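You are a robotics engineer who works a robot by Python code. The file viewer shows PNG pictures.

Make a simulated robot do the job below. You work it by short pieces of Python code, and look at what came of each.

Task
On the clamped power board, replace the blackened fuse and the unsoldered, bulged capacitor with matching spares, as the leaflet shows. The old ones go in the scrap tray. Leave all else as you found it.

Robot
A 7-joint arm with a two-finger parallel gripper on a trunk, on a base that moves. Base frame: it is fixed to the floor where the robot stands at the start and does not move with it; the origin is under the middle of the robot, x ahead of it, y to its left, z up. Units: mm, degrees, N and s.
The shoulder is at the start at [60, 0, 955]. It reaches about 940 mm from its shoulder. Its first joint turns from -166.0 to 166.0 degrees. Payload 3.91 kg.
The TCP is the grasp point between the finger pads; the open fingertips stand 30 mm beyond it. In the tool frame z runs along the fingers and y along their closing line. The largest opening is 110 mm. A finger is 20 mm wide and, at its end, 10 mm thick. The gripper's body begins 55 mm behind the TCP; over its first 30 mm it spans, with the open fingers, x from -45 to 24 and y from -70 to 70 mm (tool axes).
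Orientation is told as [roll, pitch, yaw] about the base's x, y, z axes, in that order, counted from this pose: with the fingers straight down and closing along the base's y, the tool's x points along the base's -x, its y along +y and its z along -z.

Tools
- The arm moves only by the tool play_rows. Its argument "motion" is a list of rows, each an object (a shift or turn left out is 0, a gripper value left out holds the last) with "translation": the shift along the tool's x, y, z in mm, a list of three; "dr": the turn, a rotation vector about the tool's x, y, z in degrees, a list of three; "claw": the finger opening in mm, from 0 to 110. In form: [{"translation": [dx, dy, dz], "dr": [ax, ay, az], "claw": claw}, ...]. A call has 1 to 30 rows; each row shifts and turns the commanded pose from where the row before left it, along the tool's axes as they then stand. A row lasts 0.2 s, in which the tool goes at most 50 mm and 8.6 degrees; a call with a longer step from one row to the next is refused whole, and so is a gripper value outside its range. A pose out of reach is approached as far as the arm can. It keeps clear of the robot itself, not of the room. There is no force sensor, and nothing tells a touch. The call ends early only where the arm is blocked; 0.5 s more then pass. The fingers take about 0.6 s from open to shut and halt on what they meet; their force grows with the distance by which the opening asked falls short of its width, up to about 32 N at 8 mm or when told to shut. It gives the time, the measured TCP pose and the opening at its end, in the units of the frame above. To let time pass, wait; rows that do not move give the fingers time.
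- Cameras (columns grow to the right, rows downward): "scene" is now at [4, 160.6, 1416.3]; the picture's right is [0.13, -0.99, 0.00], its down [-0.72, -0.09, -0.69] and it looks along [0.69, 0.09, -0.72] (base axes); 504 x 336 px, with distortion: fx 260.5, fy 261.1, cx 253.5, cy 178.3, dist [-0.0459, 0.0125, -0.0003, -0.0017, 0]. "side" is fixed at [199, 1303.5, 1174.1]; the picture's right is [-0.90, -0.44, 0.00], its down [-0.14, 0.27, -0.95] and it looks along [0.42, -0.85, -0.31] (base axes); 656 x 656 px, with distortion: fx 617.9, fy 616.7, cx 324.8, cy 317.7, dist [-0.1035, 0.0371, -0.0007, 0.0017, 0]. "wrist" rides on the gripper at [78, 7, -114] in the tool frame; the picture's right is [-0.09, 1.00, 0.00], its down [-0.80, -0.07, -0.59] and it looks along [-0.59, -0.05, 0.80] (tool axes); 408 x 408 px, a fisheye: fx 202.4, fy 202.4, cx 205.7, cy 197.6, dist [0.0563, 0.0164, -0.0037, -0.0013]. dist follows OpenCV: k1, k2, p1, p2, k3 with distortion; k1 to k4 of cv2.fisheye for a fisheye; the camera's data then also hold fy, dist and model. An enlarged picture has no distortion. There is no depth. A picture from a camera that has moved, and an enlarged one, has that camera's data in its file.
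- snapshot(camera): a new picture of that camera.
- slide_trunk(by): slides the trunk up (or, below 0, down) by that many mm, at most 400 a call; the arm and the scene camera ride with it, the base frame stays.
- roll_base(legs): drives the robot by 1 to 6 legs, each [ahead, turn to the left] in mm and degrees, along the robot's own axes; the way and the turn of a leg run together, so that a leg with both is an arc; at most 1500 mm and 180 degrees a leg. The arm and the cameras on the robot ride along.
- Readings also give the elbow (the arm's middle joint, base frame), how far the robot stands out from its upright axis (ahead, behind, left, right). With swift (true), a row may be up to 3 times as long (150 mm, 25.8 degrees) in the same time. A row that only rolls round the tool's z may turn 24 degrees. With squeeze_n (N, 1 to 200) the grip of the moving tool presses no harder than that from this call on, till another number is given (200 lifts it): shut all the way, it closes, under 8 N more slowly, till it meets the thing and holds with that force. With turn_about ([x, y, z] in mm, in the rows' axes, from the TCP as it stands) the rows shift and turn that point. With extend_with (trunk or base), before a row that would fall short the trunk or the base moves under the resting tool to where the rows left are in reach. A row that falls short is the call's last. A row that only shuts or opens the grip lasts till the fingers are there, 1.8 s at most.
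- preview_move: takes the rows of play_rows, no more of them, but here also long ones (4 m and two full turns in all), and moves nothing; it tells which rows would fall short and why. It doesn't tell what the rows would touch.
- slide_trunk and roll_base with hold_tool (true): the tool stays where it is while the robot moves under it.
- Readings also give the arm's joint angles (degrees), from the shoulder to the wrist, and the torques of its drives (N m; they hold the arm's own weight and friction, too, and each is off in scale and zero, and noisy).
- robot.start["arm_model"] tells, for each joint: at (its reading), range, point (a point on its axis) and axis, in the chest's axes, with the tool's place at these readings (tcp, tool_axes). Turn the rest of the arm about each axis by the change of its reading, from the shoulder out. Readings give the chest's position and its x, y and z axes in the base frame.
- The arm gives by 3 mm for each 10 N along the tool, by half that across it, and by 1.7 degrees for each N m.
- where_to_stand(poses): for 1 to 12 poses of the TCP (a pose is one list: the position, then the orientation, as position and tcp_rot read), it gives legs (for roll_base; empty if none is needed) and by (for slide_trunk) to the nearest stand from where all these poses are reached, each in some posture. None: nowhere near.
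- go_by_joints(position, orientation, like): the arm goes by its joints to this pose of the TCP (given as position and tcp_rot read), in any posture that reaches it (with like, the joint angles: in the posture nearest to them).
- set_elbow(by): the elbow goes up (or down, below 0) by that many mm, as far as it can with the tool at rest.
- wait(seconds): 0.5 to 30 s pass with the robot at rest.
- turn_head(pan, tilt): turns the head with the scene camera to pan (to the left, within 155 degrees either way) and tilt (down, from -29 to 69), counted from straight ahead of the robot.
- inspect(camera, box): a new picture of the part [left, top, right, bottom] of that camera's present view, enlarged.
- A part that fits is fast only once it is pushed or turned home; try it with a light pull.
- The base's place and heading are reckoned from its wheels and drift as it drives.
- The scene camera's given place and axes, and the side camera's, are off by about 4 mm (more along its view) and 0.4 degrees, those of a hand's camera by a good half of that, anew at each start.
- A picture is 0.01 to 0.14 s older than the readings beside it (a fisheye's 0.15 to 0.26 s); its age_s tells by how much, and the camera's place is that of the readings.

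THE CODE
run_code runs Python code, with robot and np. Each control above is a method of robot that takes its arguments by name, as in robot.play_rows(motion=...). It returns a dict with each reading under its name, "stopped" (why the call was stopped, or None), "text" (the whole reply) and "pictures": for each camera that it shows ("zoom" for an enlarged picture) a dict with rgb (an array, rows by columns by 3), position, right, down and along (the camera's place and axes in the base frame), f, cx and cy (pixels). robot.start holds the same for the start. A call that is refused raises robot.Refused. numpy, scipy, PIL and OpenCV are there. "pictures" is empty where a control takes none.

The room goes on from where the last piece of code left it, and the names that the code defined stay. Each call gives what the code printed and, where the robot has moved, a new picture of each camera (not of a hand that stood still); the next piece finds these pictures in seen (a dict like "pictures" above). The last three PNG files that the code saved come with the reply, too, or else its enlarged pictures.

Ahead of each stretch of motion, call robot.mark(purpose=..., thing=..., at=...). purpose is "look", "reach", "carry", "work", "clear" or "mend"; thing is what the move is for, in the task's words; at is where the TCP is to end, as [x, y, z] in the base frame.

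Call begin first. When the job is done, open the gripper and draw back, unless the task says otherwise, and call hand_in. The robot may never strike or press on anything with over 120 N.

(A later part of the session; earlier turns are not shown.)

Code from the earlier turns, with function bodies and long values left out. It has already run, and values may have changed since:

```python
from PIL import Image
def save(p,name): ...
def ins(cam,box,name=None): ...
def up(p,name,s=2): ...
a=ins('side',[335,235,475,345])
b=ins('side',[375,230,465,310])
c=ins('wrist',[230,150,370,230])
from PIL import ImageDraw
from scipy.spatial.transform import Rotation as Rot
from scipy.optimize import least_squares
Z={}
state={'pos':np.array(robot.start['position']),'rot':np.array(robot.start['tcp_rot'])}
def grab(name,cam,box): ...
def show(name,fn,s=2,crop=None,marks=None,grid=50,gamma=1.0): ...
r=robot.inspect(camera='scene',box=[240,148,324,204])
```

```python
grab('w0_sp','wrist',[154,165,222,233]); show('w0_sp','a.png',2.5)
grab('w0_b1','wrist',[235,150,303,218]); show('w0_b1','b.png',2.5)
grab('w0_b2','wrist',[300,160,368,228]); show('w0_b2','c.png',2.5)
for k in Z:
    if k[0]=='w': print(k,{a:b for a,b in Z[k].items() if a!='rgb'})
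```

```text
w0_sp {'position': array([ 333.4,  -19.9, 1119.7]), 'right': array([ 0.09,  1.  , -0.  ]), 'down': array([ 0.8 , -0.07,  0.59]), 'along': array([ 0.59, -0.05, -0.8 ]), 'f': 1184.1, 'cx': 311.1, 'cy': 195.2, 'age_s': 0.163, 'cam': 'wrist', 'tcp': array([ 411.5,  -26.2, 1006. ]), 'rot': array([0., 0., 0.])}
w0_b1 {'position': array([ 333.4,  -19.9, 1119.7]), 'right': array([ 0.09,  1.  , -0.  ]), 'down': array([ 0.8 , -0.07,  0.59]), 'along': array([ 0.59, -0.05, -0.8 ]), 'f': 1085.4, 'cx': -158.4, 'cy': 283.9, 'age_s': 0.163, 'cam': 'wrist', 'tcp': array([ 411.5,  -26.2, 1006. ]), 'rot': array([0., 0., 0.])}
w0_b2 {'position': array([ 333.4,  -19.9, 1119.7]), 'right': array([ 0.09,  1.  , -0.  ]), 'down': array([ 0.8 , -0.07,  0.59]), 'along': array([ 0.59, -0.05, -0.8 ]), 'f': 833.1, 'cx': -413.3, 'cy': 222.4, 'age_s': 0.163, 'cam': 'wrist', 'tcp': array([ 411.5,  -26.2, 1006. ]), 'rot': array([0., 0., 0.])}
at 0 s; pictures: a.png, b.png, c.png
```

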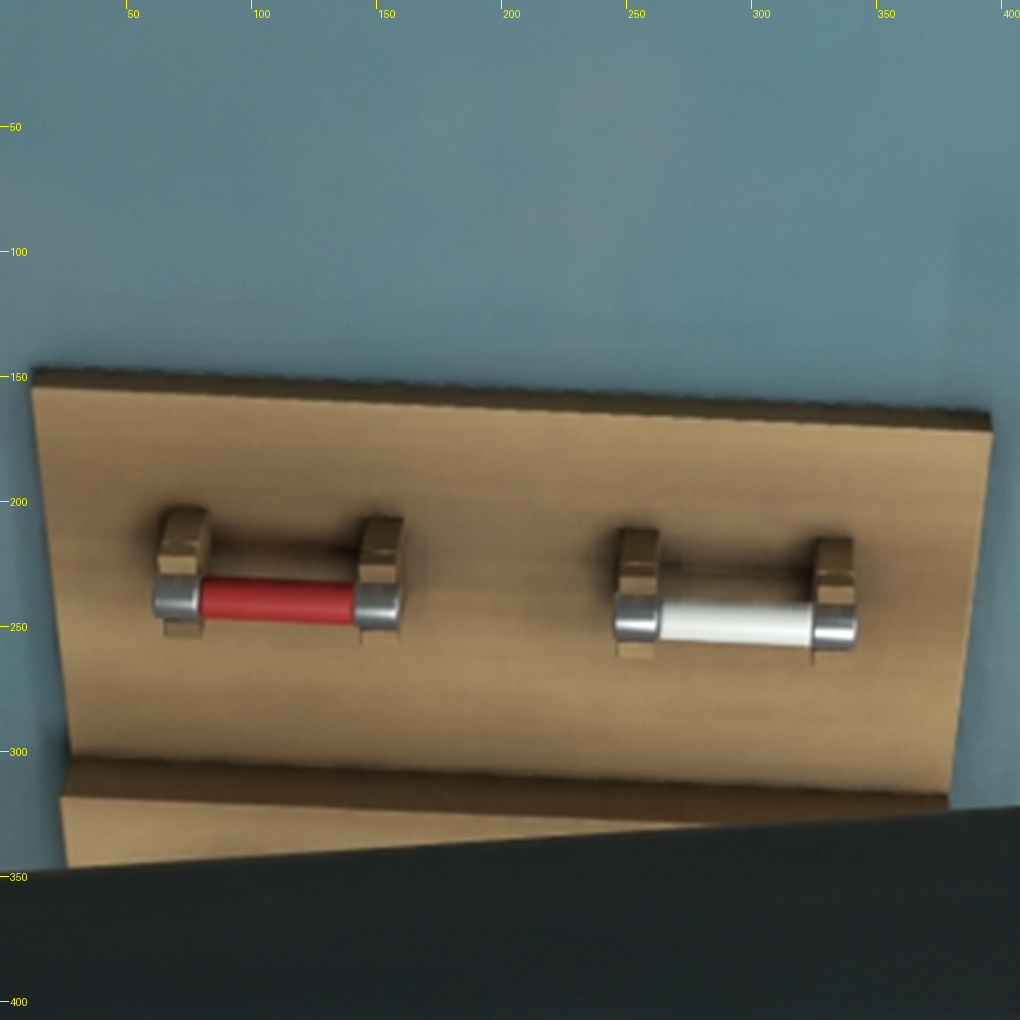

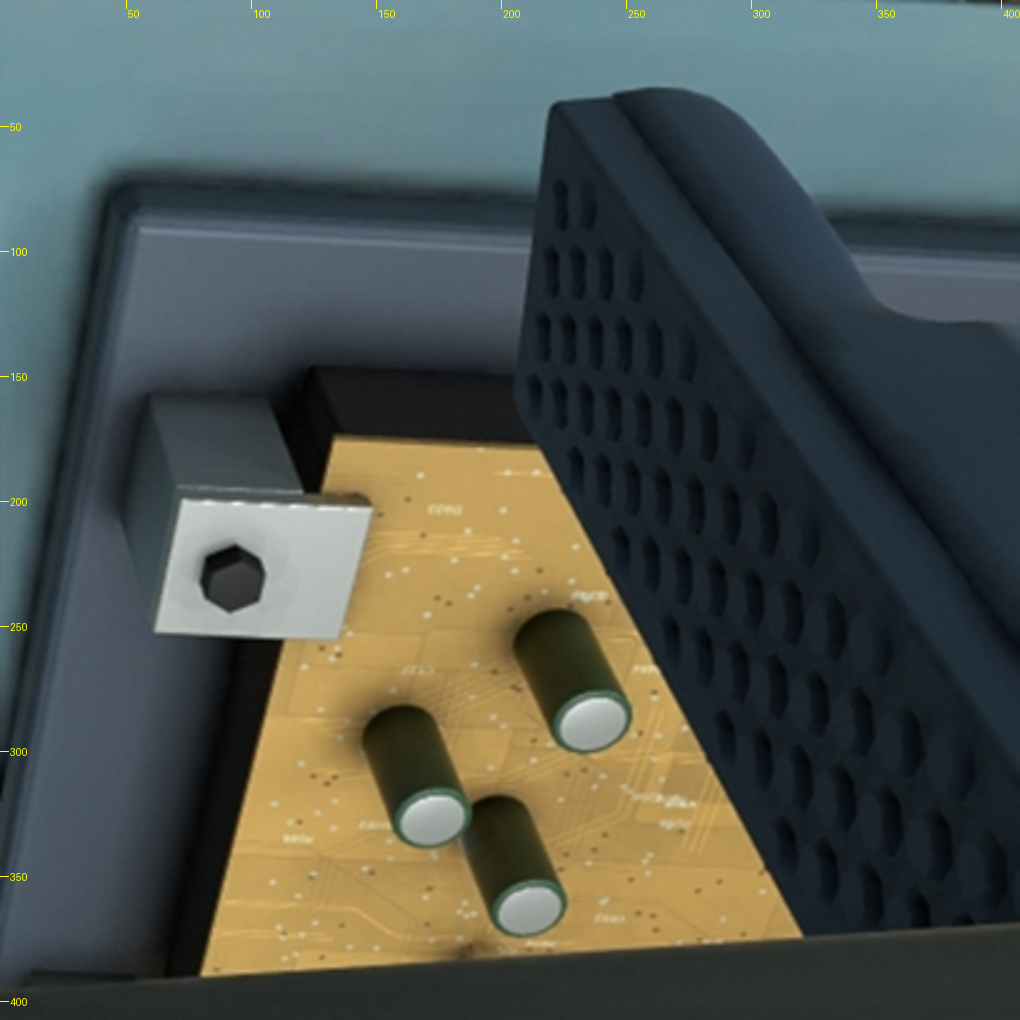

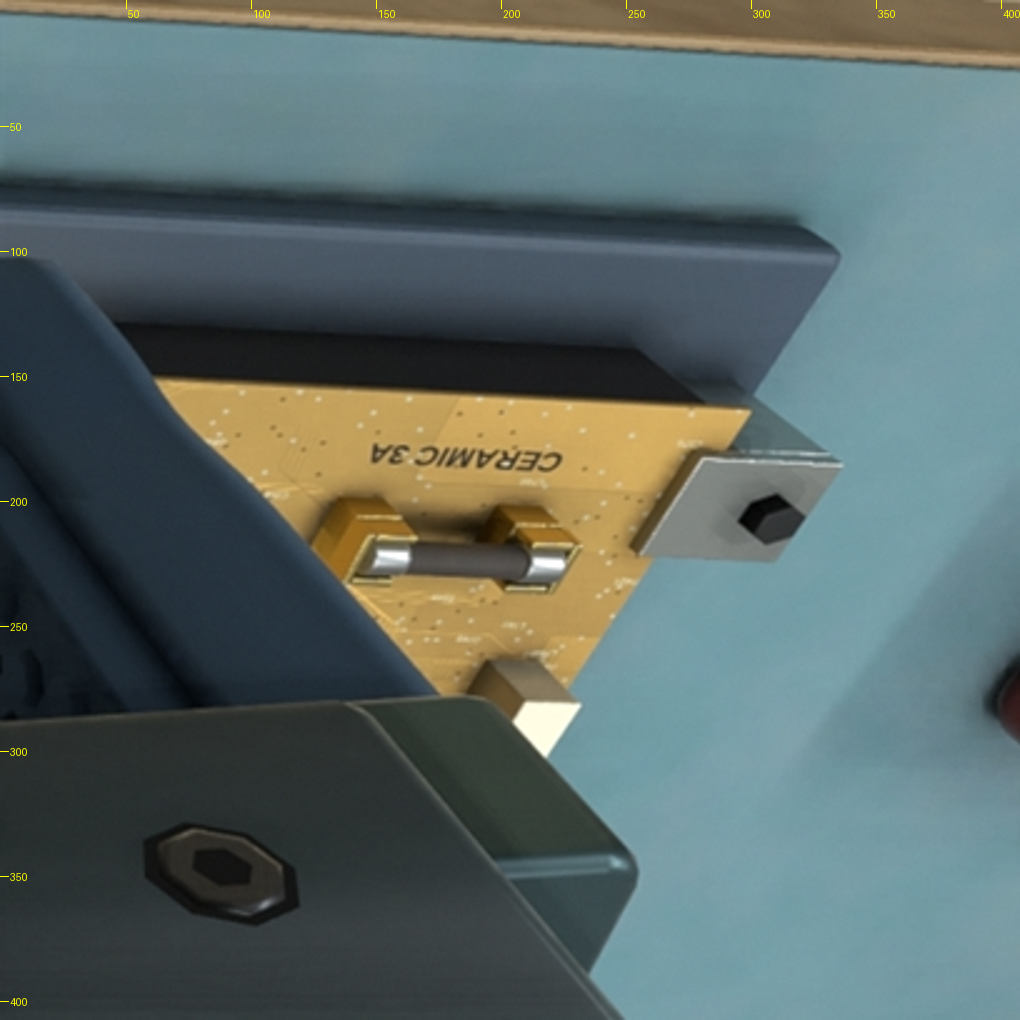

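```python
OBS=[]  # (pic, name, u, v, sigma)
def add(pic,s,d,x0=0,y0=0,sig=0.8):
    for k,(X,Y) in d.items():
        OBS[:]=[o for o in OBS if not(o[0]==pic and o[1]==k)]
        OBS.append((pic,k,X/s-.5+x0,Y/s-.5+y0,sig))
add('sc_board',2.5,dict(bFL=(65,418),bBL=(198,114),bBR=(1180,303),bFR=(1126,640),cFL=(88,511),cFR=(1060,717),cBL=(260,94),cBR=(1137,261),
  kFL_bl=(44,391),kFL_br=(152,411),kFL_fr=(123,476),kFL_fl=(15,454),kFR_bl=(1048,601),kFR_br=(1168,624),kFR_fr=(1157,694),kFR_fl=(1036,669),
  g1=(941,414),g2=(1009,477),g3=(919,519),oldtop=(676,374),wBL=(220,243),wBR=(264,249),wFR=(240,311),wFL=(195,305),
  yBL=(380,110),yBR=(475,126),yFR=(467,150),yFL=(371,133),ofL=(254,414),ofR=(376,440),h1f=(557,238),h1b=(603,97),h2f=(945,315),h2b=(976,167),tor=(398,227)))
add('sd_board',2,dict(bFL=(632,817),bBL=(89,717),bFR=(1213,528),cFL=(763,864),cFR=(1277,592),cBL=(33,727),kFL_bl=(553,843),kFL_fl=(663,860),kFL_fr=(735,827),
  kFR_bl=(1125,560),kFR_fl=(1225,573),kFR_fr=(1279,547),g1=(1014,478),g3=(1058,509),oldtop=(882,465),wBL=(386,704),wBR=(416,691),wFR=(521,706),wFL=(492,719),
  yBL=(198,616),yBR=(265,589),yFR=(308,596),yFL=(243,623),h1b=(321,485),h1f=(569,522),h2b=(550,395),h2f=(790,428),tor=(414,639),stFR=(1081,421)))
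add('w0_b1',2.5,dict(bFR=(233,584),cFR=(334,436),kFR_fr=(181,499),kFR_fl=(372,507),kFR_bl=(339,638),kFR_br=(154,631),g3=(591,722),g2=(432,818),g1=(528,909)))
add('w0_b2',2.5,dict(bFL=(777,522),cFL=(751,410),kFL_fr=(703,459),kFL_fl=(843,464),kFL_bl=(775,561),kFL_br=(641,555),ofR=(390,557),ofL=(546,566),wFR=(535,701),wFL=(581,704)))
add('w0_sp',2.5,dict(nfR=(637,618),nfL=(835,626),rfR=(177,597),rfL=(378,606),plFR=(32,386),stFR=(61,796)))
add('sc_sp',2.5,dict(nfL=(337,460),nfR=(464,484),rfL=(629,518),rfR=(759,544),plFR=(838,688),stFR=(843,440)))
add('sc_tray',2.5,dict(lTL=(398,471),lTR=(609,516),lBR=(617,567),lBL=(408,523)))
add('sd_tray',2,dict(lTL=(772,643),lTR=(965,541),lBR=(964,647),lBL=(771,753),bBL=(863,60)))
def Rtool(rot):
    return Rot.from_euler('xyz',rot,degrees=True).as_matrix()@np.diag([-1.,1,-1])
CAL={c:np.zeros(6) for c in('scene','side','wrist')}
PCAL={}
def campose(p,cal=None):
    cal=cal or CAL
    R=np.stack([p['right'],p['down'],p['along']],1)
    U,_,Vt=np.linalg.svd(R); R=U@Vt
    c=cal[p['cam']]
    return p['position']+R@c[:3], R@Rot.from_rotvec(np.radians(c[3:])).as_matrix()
def proj(pic,X,cal=None):
    p=Z[pic]; C,R=campose(p,cal); q=(np.asarray(X,float)-C)@R
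    return np.stack([p['f']*q[...,0]/q[...,2]+p['cx'],p['f']*q[...,1]/q[...,2]+p['cy']],-1)
def ray(pic,u,v,cal=None):
    p=Z[pic]; C,R=campose(p,cal); d=R@np.array([(u-p['cx'])/p['f'],(v-p['cy'])/p['f'],1]); return C,d/np.linalg.norm(d)
def hit(pic,X,Y,s,z,x0=0,y0=0,ax=2):
    C,d=ray(pic,X/s-.5+x0,Y/s-.5+y0); return C+d*(z-C[ax])/d[ax]
def tri(name):
    A=np.zeros((3,3));b=np.zeros(3)
    for o in OBS:
        if o[1]==name:
            C,d=ray(o[0],o[2],o[3]); M=np.eye(3)-np.outer(d,d); A+=M;b+=M@C
    return np.linalg.solve(A,b)
def bundle(verbose=True):
    names=sorted({o[1] for o in OBS if sum(1 for q in OBS if q[1]==o[1])>=2})
    obs=[o for o in OBS if o[1] in names]
    x0=np.concatenate([CAL['scene'],CAL['side'],CAL['wrist']]+[tri(n) for n in names])
    sg=np.array([3,3,5,.3,.3,.3]*2+[1.6,1.6,2.5,.17,.17,.17])
    def f(x):
        cal=dict(scene=x[:6],side=x[6:12],wrist=x[12:18]); P=x[18:].reshape(-1,3)
        r=[x[:18]/sg]
        cp={k:campose(Z[k],cal) for k in {o[0] for o in obs}}
        for o in obs:
            C,R=cp[o[0]];p=Z[o[0]];q=(P[names.index(o[1])]-C)@R
            r.append(np.array([p['f']*q[0]/q[2]+p['cx']-o[2],p['f']*q[1]/q[2]+p['cy']-o[3]])/o[4])
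        return np.concatenate(r)
    s=least_squares(f,x0,loss='soft_l1',f_scale=2)
    x=s.x; CAL.update(scene=x[:6],side=x[6:12],wrist=x[12:18])
    P=dict(zip(names,x[18:].reshape(-1,3)))
    r=f(x)[18:].reshape(-1,2)
    print('rms',np.sqrt((r**2).mean()),CAL)
    for o,e in zip(obs,r):
        if np.abs(e).max()>2: print('  res',o[0],o[1],e)
    if verbose:
        for n in names: print(n,P[n])
    return P
P=bundle()
```

```text
rms 4.154946293187341 {'scene': array([ 3.26, -0.07, -0.39,  0.16,  0.06, -0.23]), 'side': array([ 0.4 ,  2.22, -0.15, -0.26, -0.12,  0.08]), 'wrist': array([ 0.71,  0.34, -0.98,  0.07, -0.05,  0.19])}
  res sc_board g1 [3.1  1.87]
  res sd_board g1 [-58.83  -2.4 ]
  res w0_b1 g1 [ 0.85 -2.54]
bBL [656.52 244.05 842.68]
bFL [557.52 258.62 842.54]
bFR [525.04  41.18 842.52]
cBL [672.02 231.79 836.04]
cFL [538.51 251.27 835.69]
cFR [509.37  53.8  835.48]
g1 [568.64  78.24 856.07]
g2 [555.71  65.46 853.33]
g3 [541.76  83.38 853.8 ]
h1b [652.4  153.89 861.85]
h1f [604.59 160.72 862.34]
h2b [640.25  72.85 861.75]
h2f [592.51  79.54 862.19]
kFL_bl [568.29 265.05 838.83]
kFL_br [564.47 241.4  839.72]
kFL_fl [549.08 267.8  839.17]
kFL_fr [545.58 244.62 838.98]
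kFR_bl [536.95  55.68 838.75]
kFR_br [533.43  32.22 839.33]
kFR_fl [517.82  58.37 839.03]
kFR_fr [514.47  35.04 838.88]
lBL [577.92 453.86 808.51]
lBR [570.64 403.92 808.35]
lTL [578.23 453.3  824.24]
lTR [570.97 403.5  824.05]
nfL [578.08 -33.95 817.97]
nfR [573.5  -59.56 819.12]
ofL [558.61 219.21 847.88]
ofR [554.63 193.45 847.68]
oldtop [558.38 134.27 871.35]
plFR [ 539.79 -134.81  804.57]
rfL [569.29 -93.18 818.05]
rfR [ 565.36 -119.    818.16]
stFR [ 602.07 -143.94  813.87]
tor [618.79 195.23 848.5 ]
wBL [609.02 232.88 848.03]
wBR [607.71 223.16 848.06]
wFL [589.61 235.51 848.35]
wFR [587.93 226.71 848.73]
yBL [654.68 202.85 850.07]
yBR [651.46 181.35 850.12]
yFL [646.1  204.   850.24]
yFR [643.16 182.43 850.13]
at 0 s; pictures: none, as the robot has not moved
```

```python
OBS[:]=[o for o in OBS if not(o[0]=='sd_board' and o[1]=='g1')]
add('sd_board',2,dict(g2=(1014,478)))
P=bundle()
show('sd_board','a.png',8,crop=(310,310,450,420),grid=10)
show('sc_board','b.png',10,crop=(75,140,180,215),grid=10)
show('sd_board','c.png',7,crop=(480,190,650,310),grid=10)
```

```text
rms 0.40931851258802293 {'scene': array([ 2.35, -0.37, -0.8 ,  0.13,  0.09, -0.2 ]), 'side': array([ 0.58,  2.6 ,  0.36, -0.26, -0.15,  0.19]), 'wrist': array([ 0.55,  0.38, -0.94,  0.09, -0.02,  0.19])}
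bBL [656.79 244.53 842.24]
bFL [557.83 259.19 841.99]
bFR [525.53  41.37 841.61]
cBL [672.3  232.24 835.61]
cFL [538.82 251.85 835.1 ]
cFR [509.84  54.03 834.55]
g1 [572.57  79.41 852.58]
g2 [555.71  65.58 853.1 ]
g3 [542.22  83.67 853.  ]
h1b [652.7  154.27 861.3 ]
h1f [604.9  161.14 861.73]
h2b [640.61  73.12 861.08]
h2f [592.88  79.84 861.46]
kFL_bl [568.6  265.61 838.3 ]
kFL_br [564.84 241.97 839.13]
kFL_fl [549.38 268.39 838.62]
kFL_fr [545.9  245.19 838.39]
kFR_bl [537.43  55.91 837.88]
kFR_br [534.08  32.4  838.27]
kFR_fl [518.3   58.62 838.13]
kFR_fr [514.96  35.22 837.93]
lBL [578.15 454.53 808.25]
lBR [570.9  404.59 808.02]
lTL [578.44 453.97 823.97]
lTR [571.2  404.17 823.71]
nfL [578.95 -33.99 816.72]
nfR [574.48 -59.72 817.71]
ofL [559.01 219.76 847.27]
ofR [555.06 193.96 847.02]
oldtop [558.71 134.68 870.64]
plFR [ 540.78 -135.33  802.9 ]
rfL [570.45 -93.54 816.39]
rfR [ 566.66 -119.55  816.3 ]
stFR [ 602.75 -144.25  812.82]
tor [619.09 195.69 847.95]
wBL [609.3  233.38 847.51]
wBR [607.99 223.66 847.53]
wFL [589.93 236.   847.82]
wFR [588.26 227.19 848.18]
yBL [654.96 203.29 849.58]
yBR [651.76 181.77 849.6 ]
yFL [646.39 204.45 849.74]
yFR [643.46 182.85 849.6 ]
at 0 s; pictures: a.png, b.png, c.png
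```

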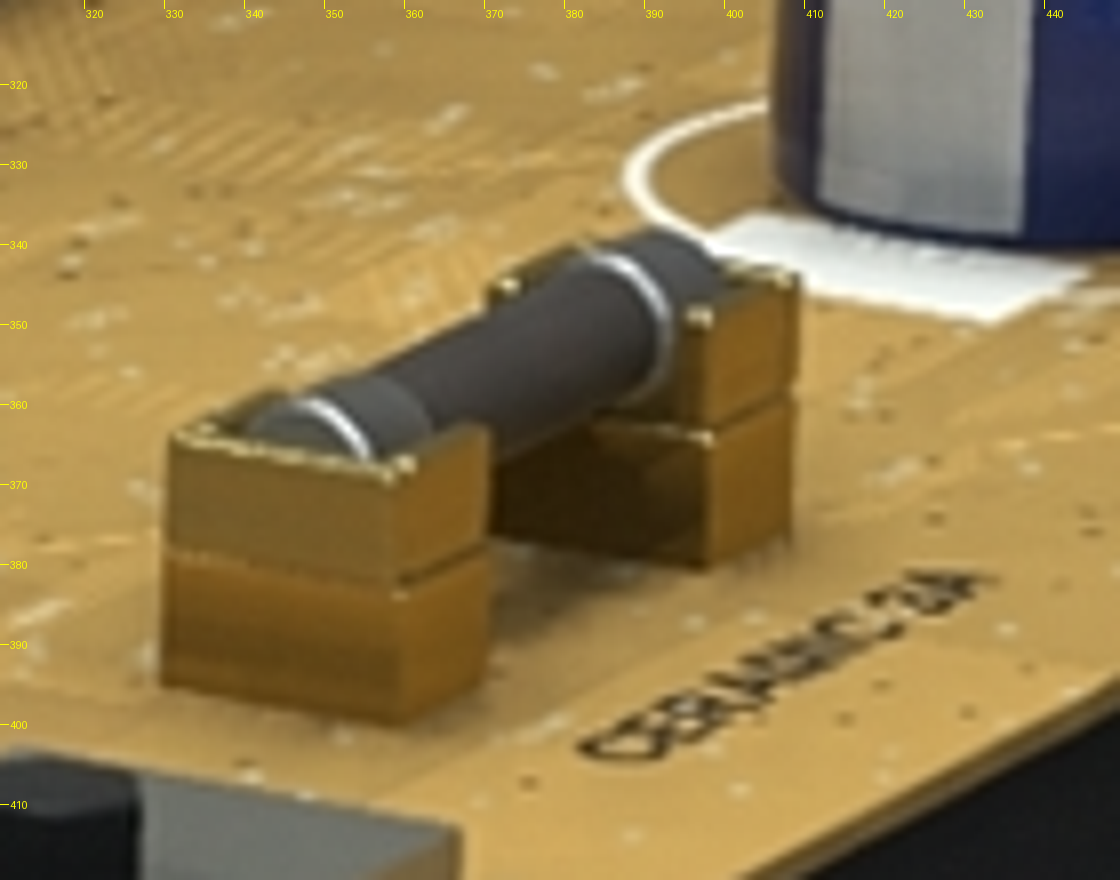

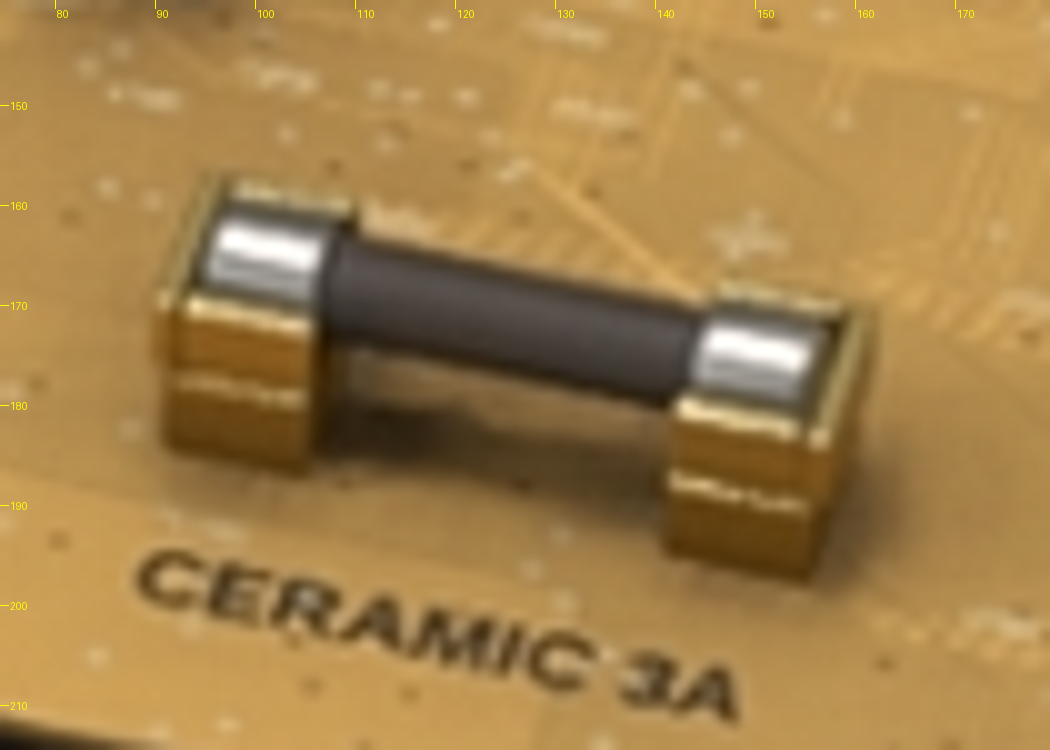

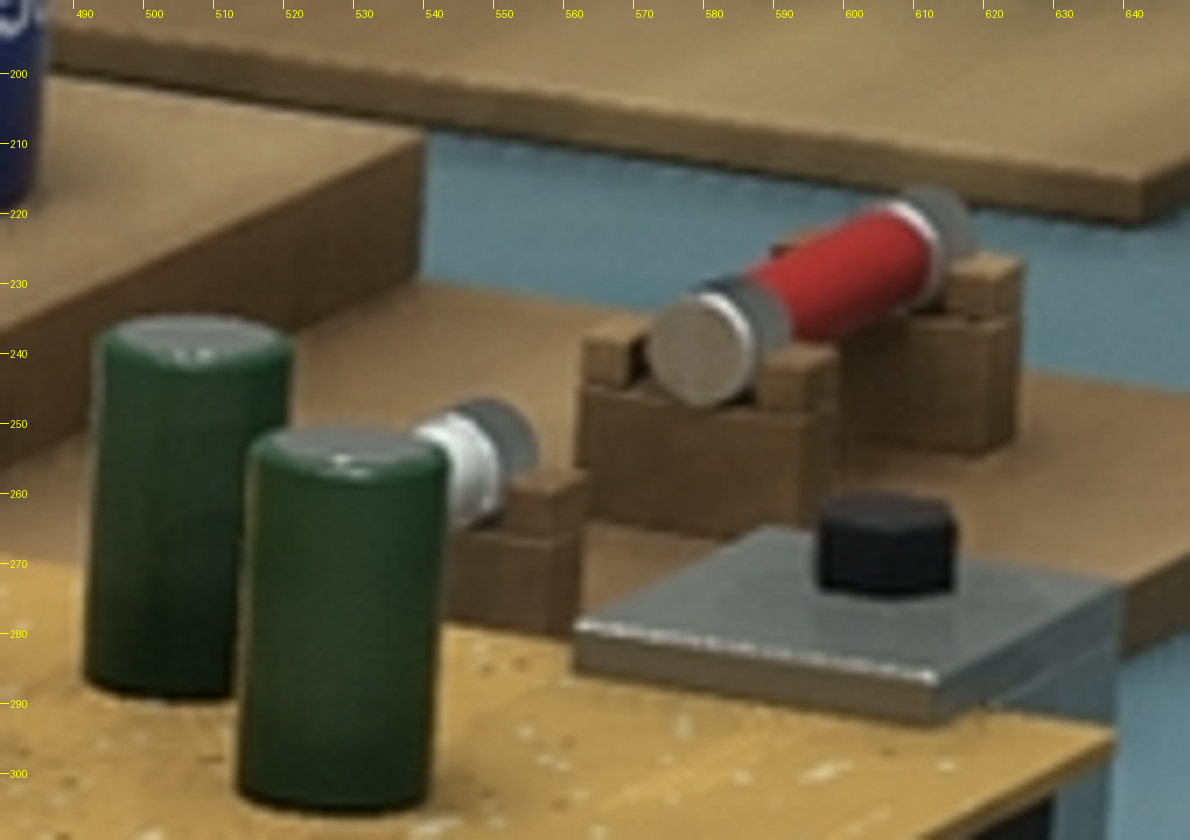

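```python
add('sc_board',10,dict(clL_fl_b=(163,445),clL_fr_b=(308,470),clR_fl_b=(665,552),clR_fr_b=(810,578),clR_fl_t=(678,402),clL_fr_t=(315,320),clL_fl_t=(160,297),clR_fr_t=(828,437)),75,140)
add('sd_board',8,dict(clL_fl_b=(402,727),clL_fr_b=(488,683),clR_fl_b=(706,570),clR_fr_b=(792,535),clR_fl_t=(704,315),clL_fr_t=(490,427),clL_fl_t=(396,476),clR_fr_t=(800,275)),310,310)
P=bundle(False)
d=P['cFL']-P['cFR']; yawB=np.degrees(np.arctan2(-d[0],d[1])); print('yaw',yawB)
d=P['bFL']-P['bFR']; print(np.degrees(np.arctan2(-d[0],d[1])))
RB=Rot.from_euler('z',yawB,degrees=True).as_matrix()
F0=(P['ofL']+P['ofR'])/2
for k in P:
    if k[:2] in('cl','of','ol','wF'): print(k,P[k],(P[k]-F0)@RB)
zb=835.0
# ring centre
for pic,s,pts in (('sc_board',2.5,[(576,497),(737,503),(660,557)]),('sd_board',2,[(777,664),(977,671),(900,689)])):
    for q in pts: print(pic,hit(pic,*q,s,zb))
print('spare top', [hit('sd_board',925,279,2,z) for z in (843,845,847)])
print('tray',[hit('sc_tray',*q,2.5,827) for q in [(425,208),(878,297),(757,530),(265,425)]])
print('tray',[hit('sd_tray',*q,2,827) for q in [(165,578),(640,355),(1070,455),(620,692)]])
grab('sc_leaf','scene',[30,50,210,180]); show('sc_leaf','a.png',2)
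grab('sd_leaf','side',[150,180,360,400]); show('sd_leaf','b.png',1.5)
show('sd_board','c.png',5,crop=(350,120,510,350),grid=10)
```

```text
rms 0.42770340100253895 {'scene': array([ 2.46,  0.13, -1.02,  0.16,  0.07, -0.23]), 'side': array([ 0.28,  2.47,  0.67, -0.27, -0.13,  0.14]), 'wrist': array([ 0.59,  0.43, -1.05,  0.1 , -0.01,  0.18])}
yaw -8.334008116440659
-8.428977890085532
clL_fl_b [555.09 224.68 835.89] [ -4.38  17.26 -11.31]
clL_fl_t [555.67 224.99 846.36] [-3.85 17.65 -0.84]
clL_fr_b [554.15 216.95 835.84] [ -4.2    9.48 -11.36]
clL_fr_t [554.59 216.8  846.48] [-3.74  9.39 -0.72]
clR_fl_b [551.24 197.93 835.86] [ -4.32  -9.76 -11.34]
clR_fl_t [551.89 197.66 846.5 ] [-3.64 -9.94 -0.69]
clR_fr_b [550.18 190.29 835.58] [ -4.26 -17.48 -11.62]
clR_fr_t [550.43 189.78 846.4 ] [ -3.94 -17.94  -0.8 ]
ofL [558.9  219.87 847.32] [ 0.08 13.05  0.12]
ofR [554.95 194.07 847.08] [ -0.08 -13.05  -0.12]
oldtop [558.65 134.78 870.75] [ 12.17 -71.17  23.55]
wFL [589.84 236.12 847.9 ] [28.34 33.62  0.71]
wFR [588.16 227.3  848.26] [27.96 24.65  1.06]
sc_board [555.9  152.08 835.  ]
sc_board [558.7  118.92 835.  ]
sc_board [541.4  133.96 835.  ]
sd_board [574.22 139.1  835.  ]
sd_board [542.11 128.49 835.  ]
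sd_board [550.45 145.13 835.  ]
spare top [array([ 632.66, -128.88,  843.  ]), array([ 630.02, -120.16,  845.  ]), array([ 627.38, -111.44,  847.  ])]
tray [array([662.15, 473.85, 827.  ]), array([645.84, 361.17, 827.  ]), array([568.24, 370.14, 827.  ]), array([585.6 , 486.42, 827.  ])]
tray [array([660.4 , 474.63, 827.  ]), array([643.52, 357.66, 827.  ]), array([568.31, 372.14, 827.  ]), array([585.46, 486.85, 827.  ])]
at 0 s; pictures: a.png, b.png, c.png
```

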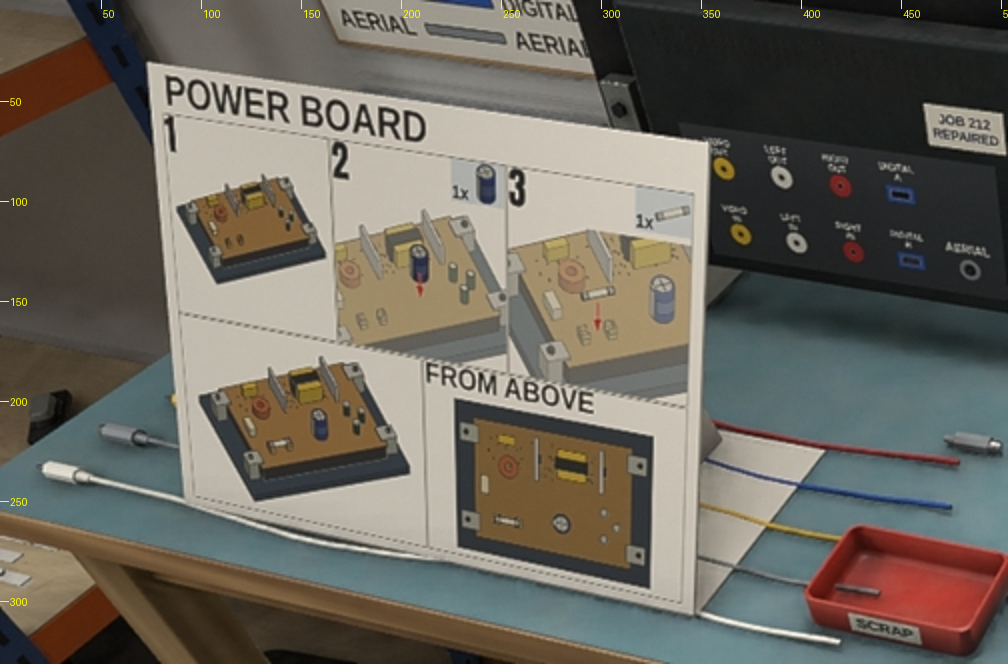

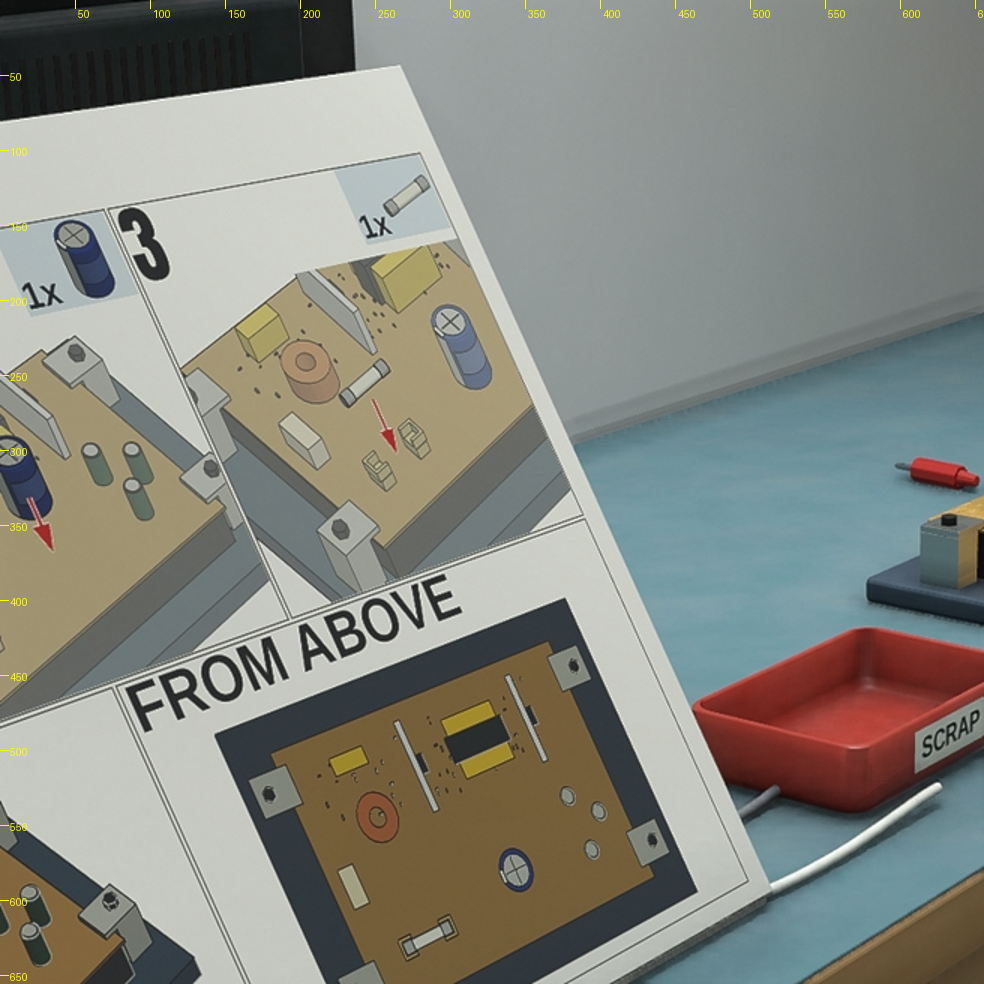

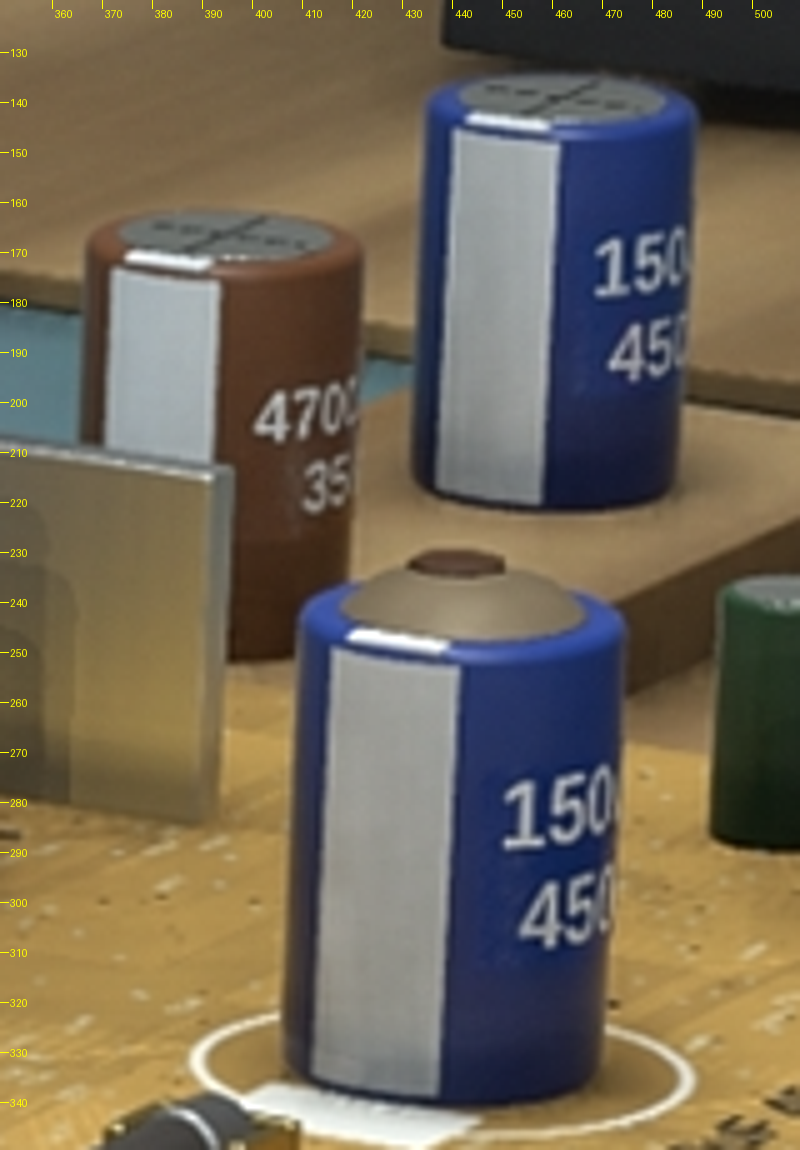

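```python
add('sc_leaf',2,dict(leafT=(710,141),leafB=(696,614))); add('sd_leaf',1.5,dict(leafT=(401,66),leafB=(771,893)))
print(tri('leafT'),tri('leafB'))
def overlay(name,fn,polys,s=2,crop=None,gamma=1.0,grid=50):
    show(name,fn,s,crop,grid=grid,gamma=gamma)
    im=Image.open(fn); d=ImageDraw.Draw(im); x0,y0=(crop[:2] if crop else (0,0))
    cols=[(0,255,0),(255,0,255),(255,60,0),(0,255,255)]
    for i,pl in enumerate(polys):
        uv=proj(name,np.array(pl)); xy=[((u-x0+.5)*s,(v-y0+.5)*s) for u,v in uv]
        d.line(xy,fill=cols[i%4] if len(polys)<=4 else cols[0],width=1)
    im.save(fn)
def pads(pos,rot,w):
    R=Rtool(rot); out=[]
    for sy in(1,-1):
        out.append([pos+R@np.array(q) for q in [(10,sy*w/2,-40),(10,sy*w/2,30),(-10,sy*w/2,30),(-10,sy*w/2,-40)]])
    return out
grab('w0_f2','wrist',[80,155,148,223])
pl=pads(state['pos'],state['rot'],110)
overlay('w0_b1','a.png',pl,2.5,gamma=.6); overlay('w0_f2','b.png',pl,2.5,gamma=.6); overlay('sd_grip','c.png',pl,4,crop=(200,300,450,600),gamma=.7)
```

```text
[ 728.43  543.08 1066.32] [581.09 565.21 804.78]
at 0 s; pictures: a.png, b.png, c.png
```

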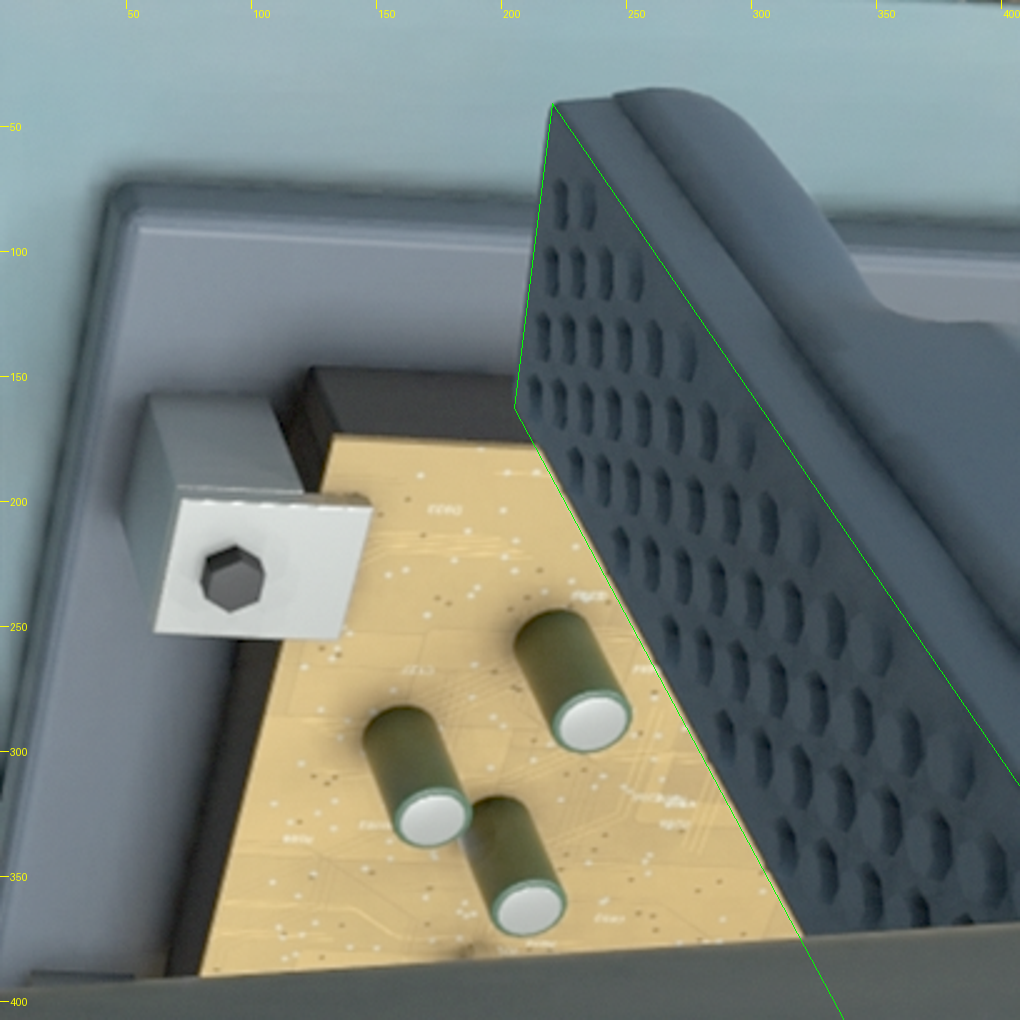

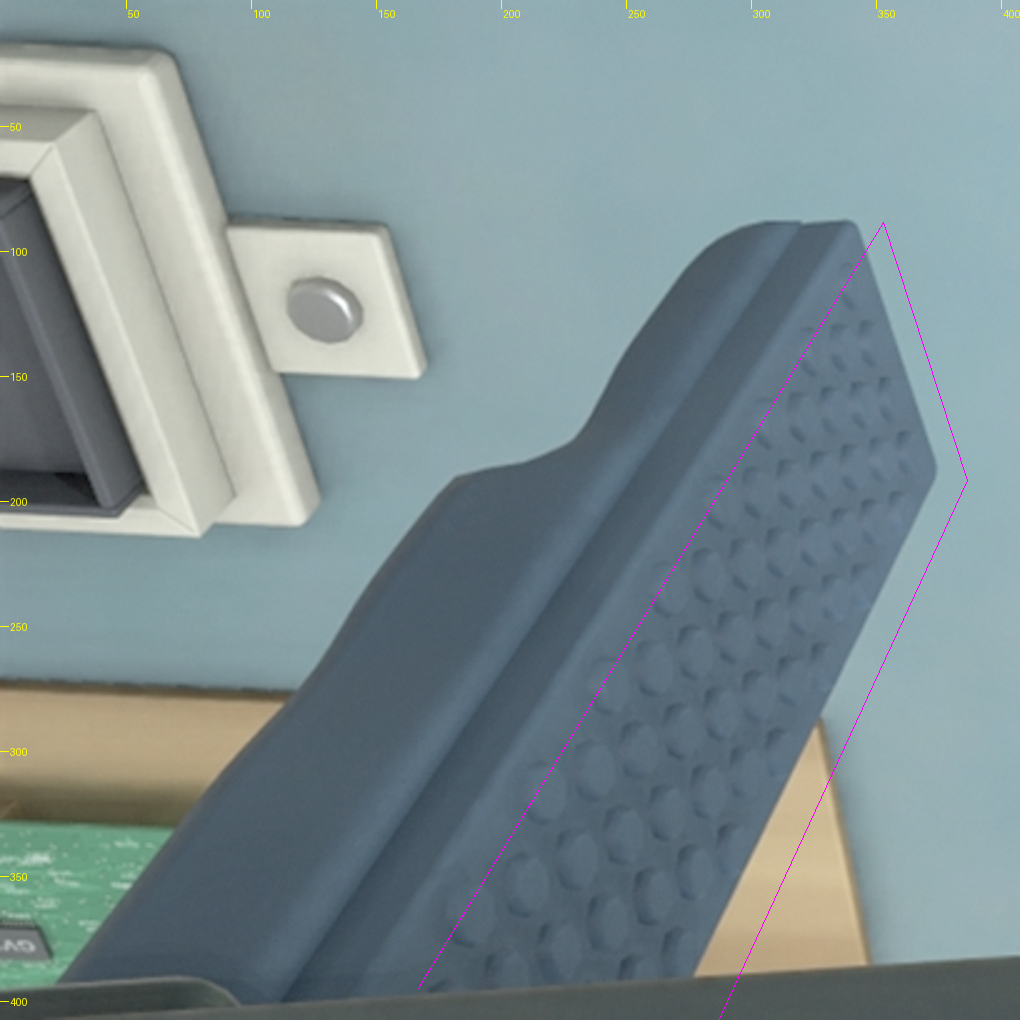

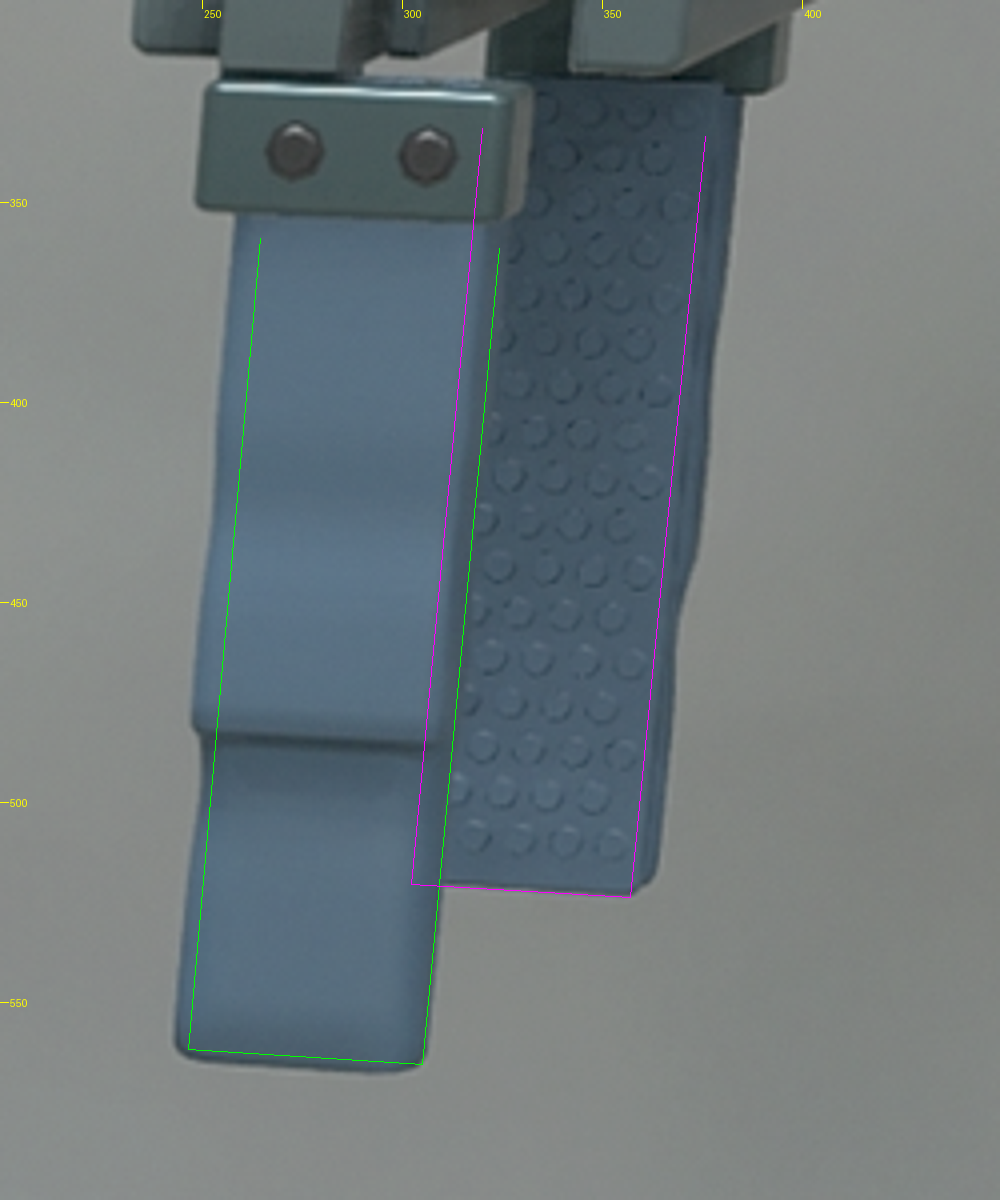

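```python
from scipy.special import comb
yawB=-8.38
RB=Rot.from_euler('z',yawB,degrees=True).as_matrix(); Bk,L,UP=RB[:,0],RB[:,1],RB[:,2]
cmd={'p':state['pos'].copy(),'R':Rtool(state['rot']),'w':110.}
def rpy(R): return Rot.from_matrix(R@np.diag([-1.,1,-1])).as_euler('xyz',degrees=True)
def ease(t,a=0.3):
    tt=np.linspace(0,1,2001); v=np.minimum(1,np.minimum(tt,1-tt)/a); v=np.sin(v*np.pi/2)
    s=np.concatenate([[0],np.cumsum((v[1:]+v[:-1])/2)]); return np.interp(t,tt,s/s[-1])
def plan(ctrl,R1=None,w1=None,vmax=42,rmax=8.2,rot=(0,1),wr=(0,.8),nmin=2,start=None):
    st=start or cmd
    pts=np.array([st['p']]+[np.asarray(c,float) for c in ctrl]); n=len(pts)-1
    u=np.linspace(0,1,801); B=sum(comb(n,i)*(u**i*(1-u)**(n-i))[:,None]*pts[i] for i in range(n+1))
    S=np.concatenate([[0],np.cumsum(np.linalg.norm(np.diff(B,axis=0),axis=1))])
    R0=st['R']; R1=R0 if R1 is None else R1; rv=Rot.from_matrix(R0.T@R1).as_rotvec()
    w0=st['w']; w1=w0 if w1 is None else w1
    for N in range(nmin,90):
        t=np.arange(N+1)/N; s=ease(t)*S[-1]
        Pp=np.stack([np.interp(s,S,B[:,k]) for k in range(3)],1) if S[-1]>1e-6 else np.tile(pts[0],(N+1,1))
        fr=ease(np.clip((t-rot[0])/(rot[1]-rot[0]),0,1),.22)
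        if np.linalg.norm(np.diff(Pp,axis=0),axis=1).max()<=vmax and np.degrees(np.linalg.norm(rv))*np.diff(fr).max()<=rmax: break
    fw=np.clip((t-wr[0])/(wr[1]-wr[0]),0,1)
    return [dict(p=Pp[i],R=R0@Rot.from_rotvec(rv*fr[i]).as_matrix(),w=w0+(w1-w0)*fw[i]) for i in range(1,N+1)]
def torows(seq):
    rows=[];a=cmd
    for b in seq:
        row={'translation':[round(float(x),3) for x in a['R'].T@(b['p']-a['p'])],'dr':[round(float(x),4) for x in np.degrees(Rot.from_matrix(a['R'].T@b['R']).as_rotvec())]}
        if abs(b['w']-a['w'])>1e-6: row['claw']=round(float(b['w']),2)
        rows.append(row);a=b
    return rows
LOG=[]
def play(seq,**kw):
    r=robot.play_rows(motion=torows(seq),**kw)
    cmd.update(seq[-1]); state.update(pos=np.array(r['position']),rot=np.array(r['tcp_rot']),w=r['width'],r=r)
    LOG.append(dict(cmd=dict(cmd),pos=state['pos'],rot=state['rot'],j=r['joint angles'],tq=r['joint torques'],w=r['width']))
    print('t',r['time'],'stopped',r['stopped'],'pos',state['pos'],'cmd',cmd['p'],'err',state['pos']-cmd['p'],'rot',state['rot'],'cmdrot',rpy(cmd['R']),'w',r['width'])
    print('   j',r['joint angles'],'tq',r['joint torques'],'elbow',r['elbow'],'trunk',r['trunk travel left (down, up)'])
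    return r
def Rfuse(th,yaw=None):
    Rb=RB if yaw is None else Rot.from_euler('z',yaw,degrees=True).as_matrix()
    bk,l=Rb[:,0],Rb[:,1]; t=np.radians(th)
    return np.stack([np.cos(t)*l+np.sin(t)*UP,bk,np.sin(t)*l-np.cos(t)*UP],1)
TH=32; RF=Rfuse(TH); print(np.linalg.det(RF),rpy(RF))
CORNER=np.array([-10,0,30.])
def tcp_for_fuse(c,R=RF,ds=-3.3,dz=-4.7):
    l=np.cross(UP,R[:,1]); return c+ds*l+dz*UP-R@CORNER
Fold=np.array([F0[0],F0[1],844.4]); G=tcp_for_fuse(Fold); print(Fold,G)
H=G+UP*32
seq=plan([[500,110,1010],H+UP*60,H],RF,24,rot=(0,.95))
print(len(seq)); 
r=robot.preview_move(motion=torows(seq)); print(r['text'])
```

```text
1.0000000000000002 [  0.    32.   -98.38]
[556.92 206.97 844.4 ] [555.36 196.36 870.44]
16
every row is in reach
at 0 s; pictures: scene, wrist, side
```

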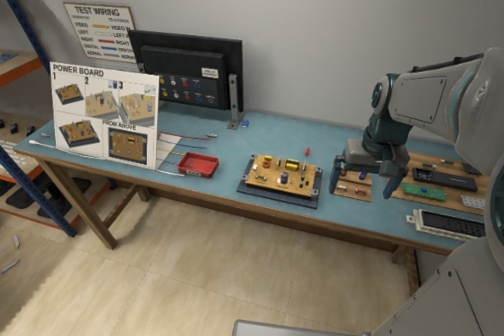

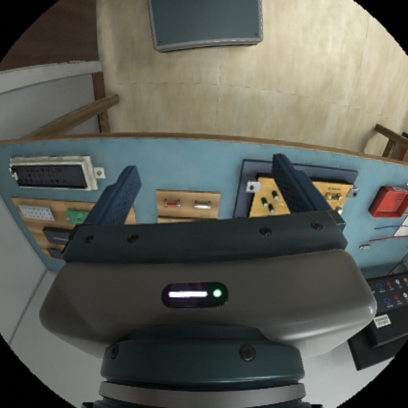

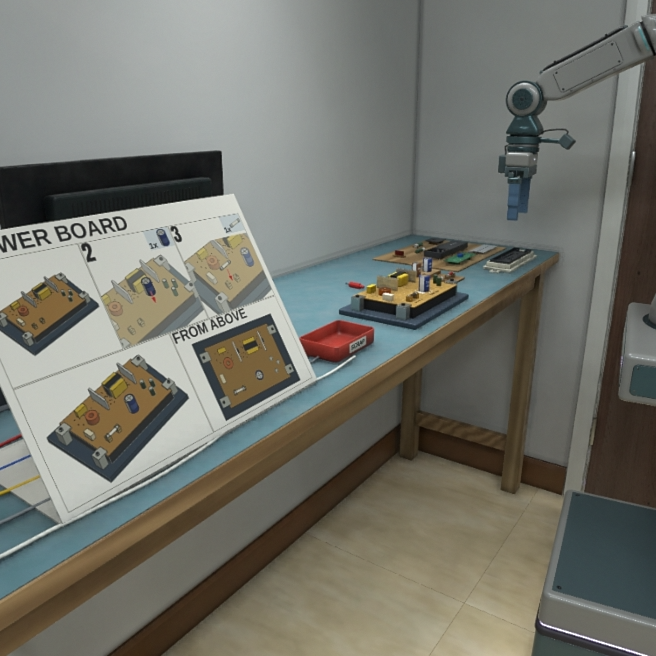

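```python
robot.mark(purpose='reach',thing='blackened fuse',at=[round(float(x),1) for x in G])
r=play(seq)
print(r['text'])
```

```text
t 3.7 stopped None pos [554.6 195.6 902.7] cmd [555.36 196.36 902.44] err [-0.76 -0.76  0.26] rot [  0.   31.6 -98.3] cmdrot [  0.    32.   -98.38] w 23.9
   j [-11.1, 25.9, -0.7, 105.6, 43.9, 46.4, 78.3] tq [1.03, -19.61, -0.07, -5.57, 0.42, 0.13, -0.1] elbow [257.1, 37.3, 1280.0] trunk [-400.0, 210.0]
time: 3.7
position: [554.6, 195.6, 902.7]
tcp_rot: [0.0, 31.6, -98.3]
width: 23.9
joint angles: [-11.1, 25.9, -0.7, 105.6, 43.9, 46.4, 78.3]
joint torques: [1.03, -19.61, -0.07, -5.57, 0.42, 0.13, -0.1]
elbow: [257.1, 37.3, 1280.0]
joints allow a turn about the tool's z of: [100.0, -330.0]
trunk travel left (down, up): [-400.0, 210.0]
robot x, y, heading: [1.3, -0.3, -0.2]
stands out: [609.0, 250.0, 258.0, 258.0]
chest position: [-0.6, 1.0, 954.8]
chest axes: [[1.0, 0.0, 0.0], [0.0, 1.0, -0.0001], [0.0, 0.0001, 1.0]]
head pan, tilt: [7.4, 46.3]
at 4 s; pictures: scene, wrist, side
```

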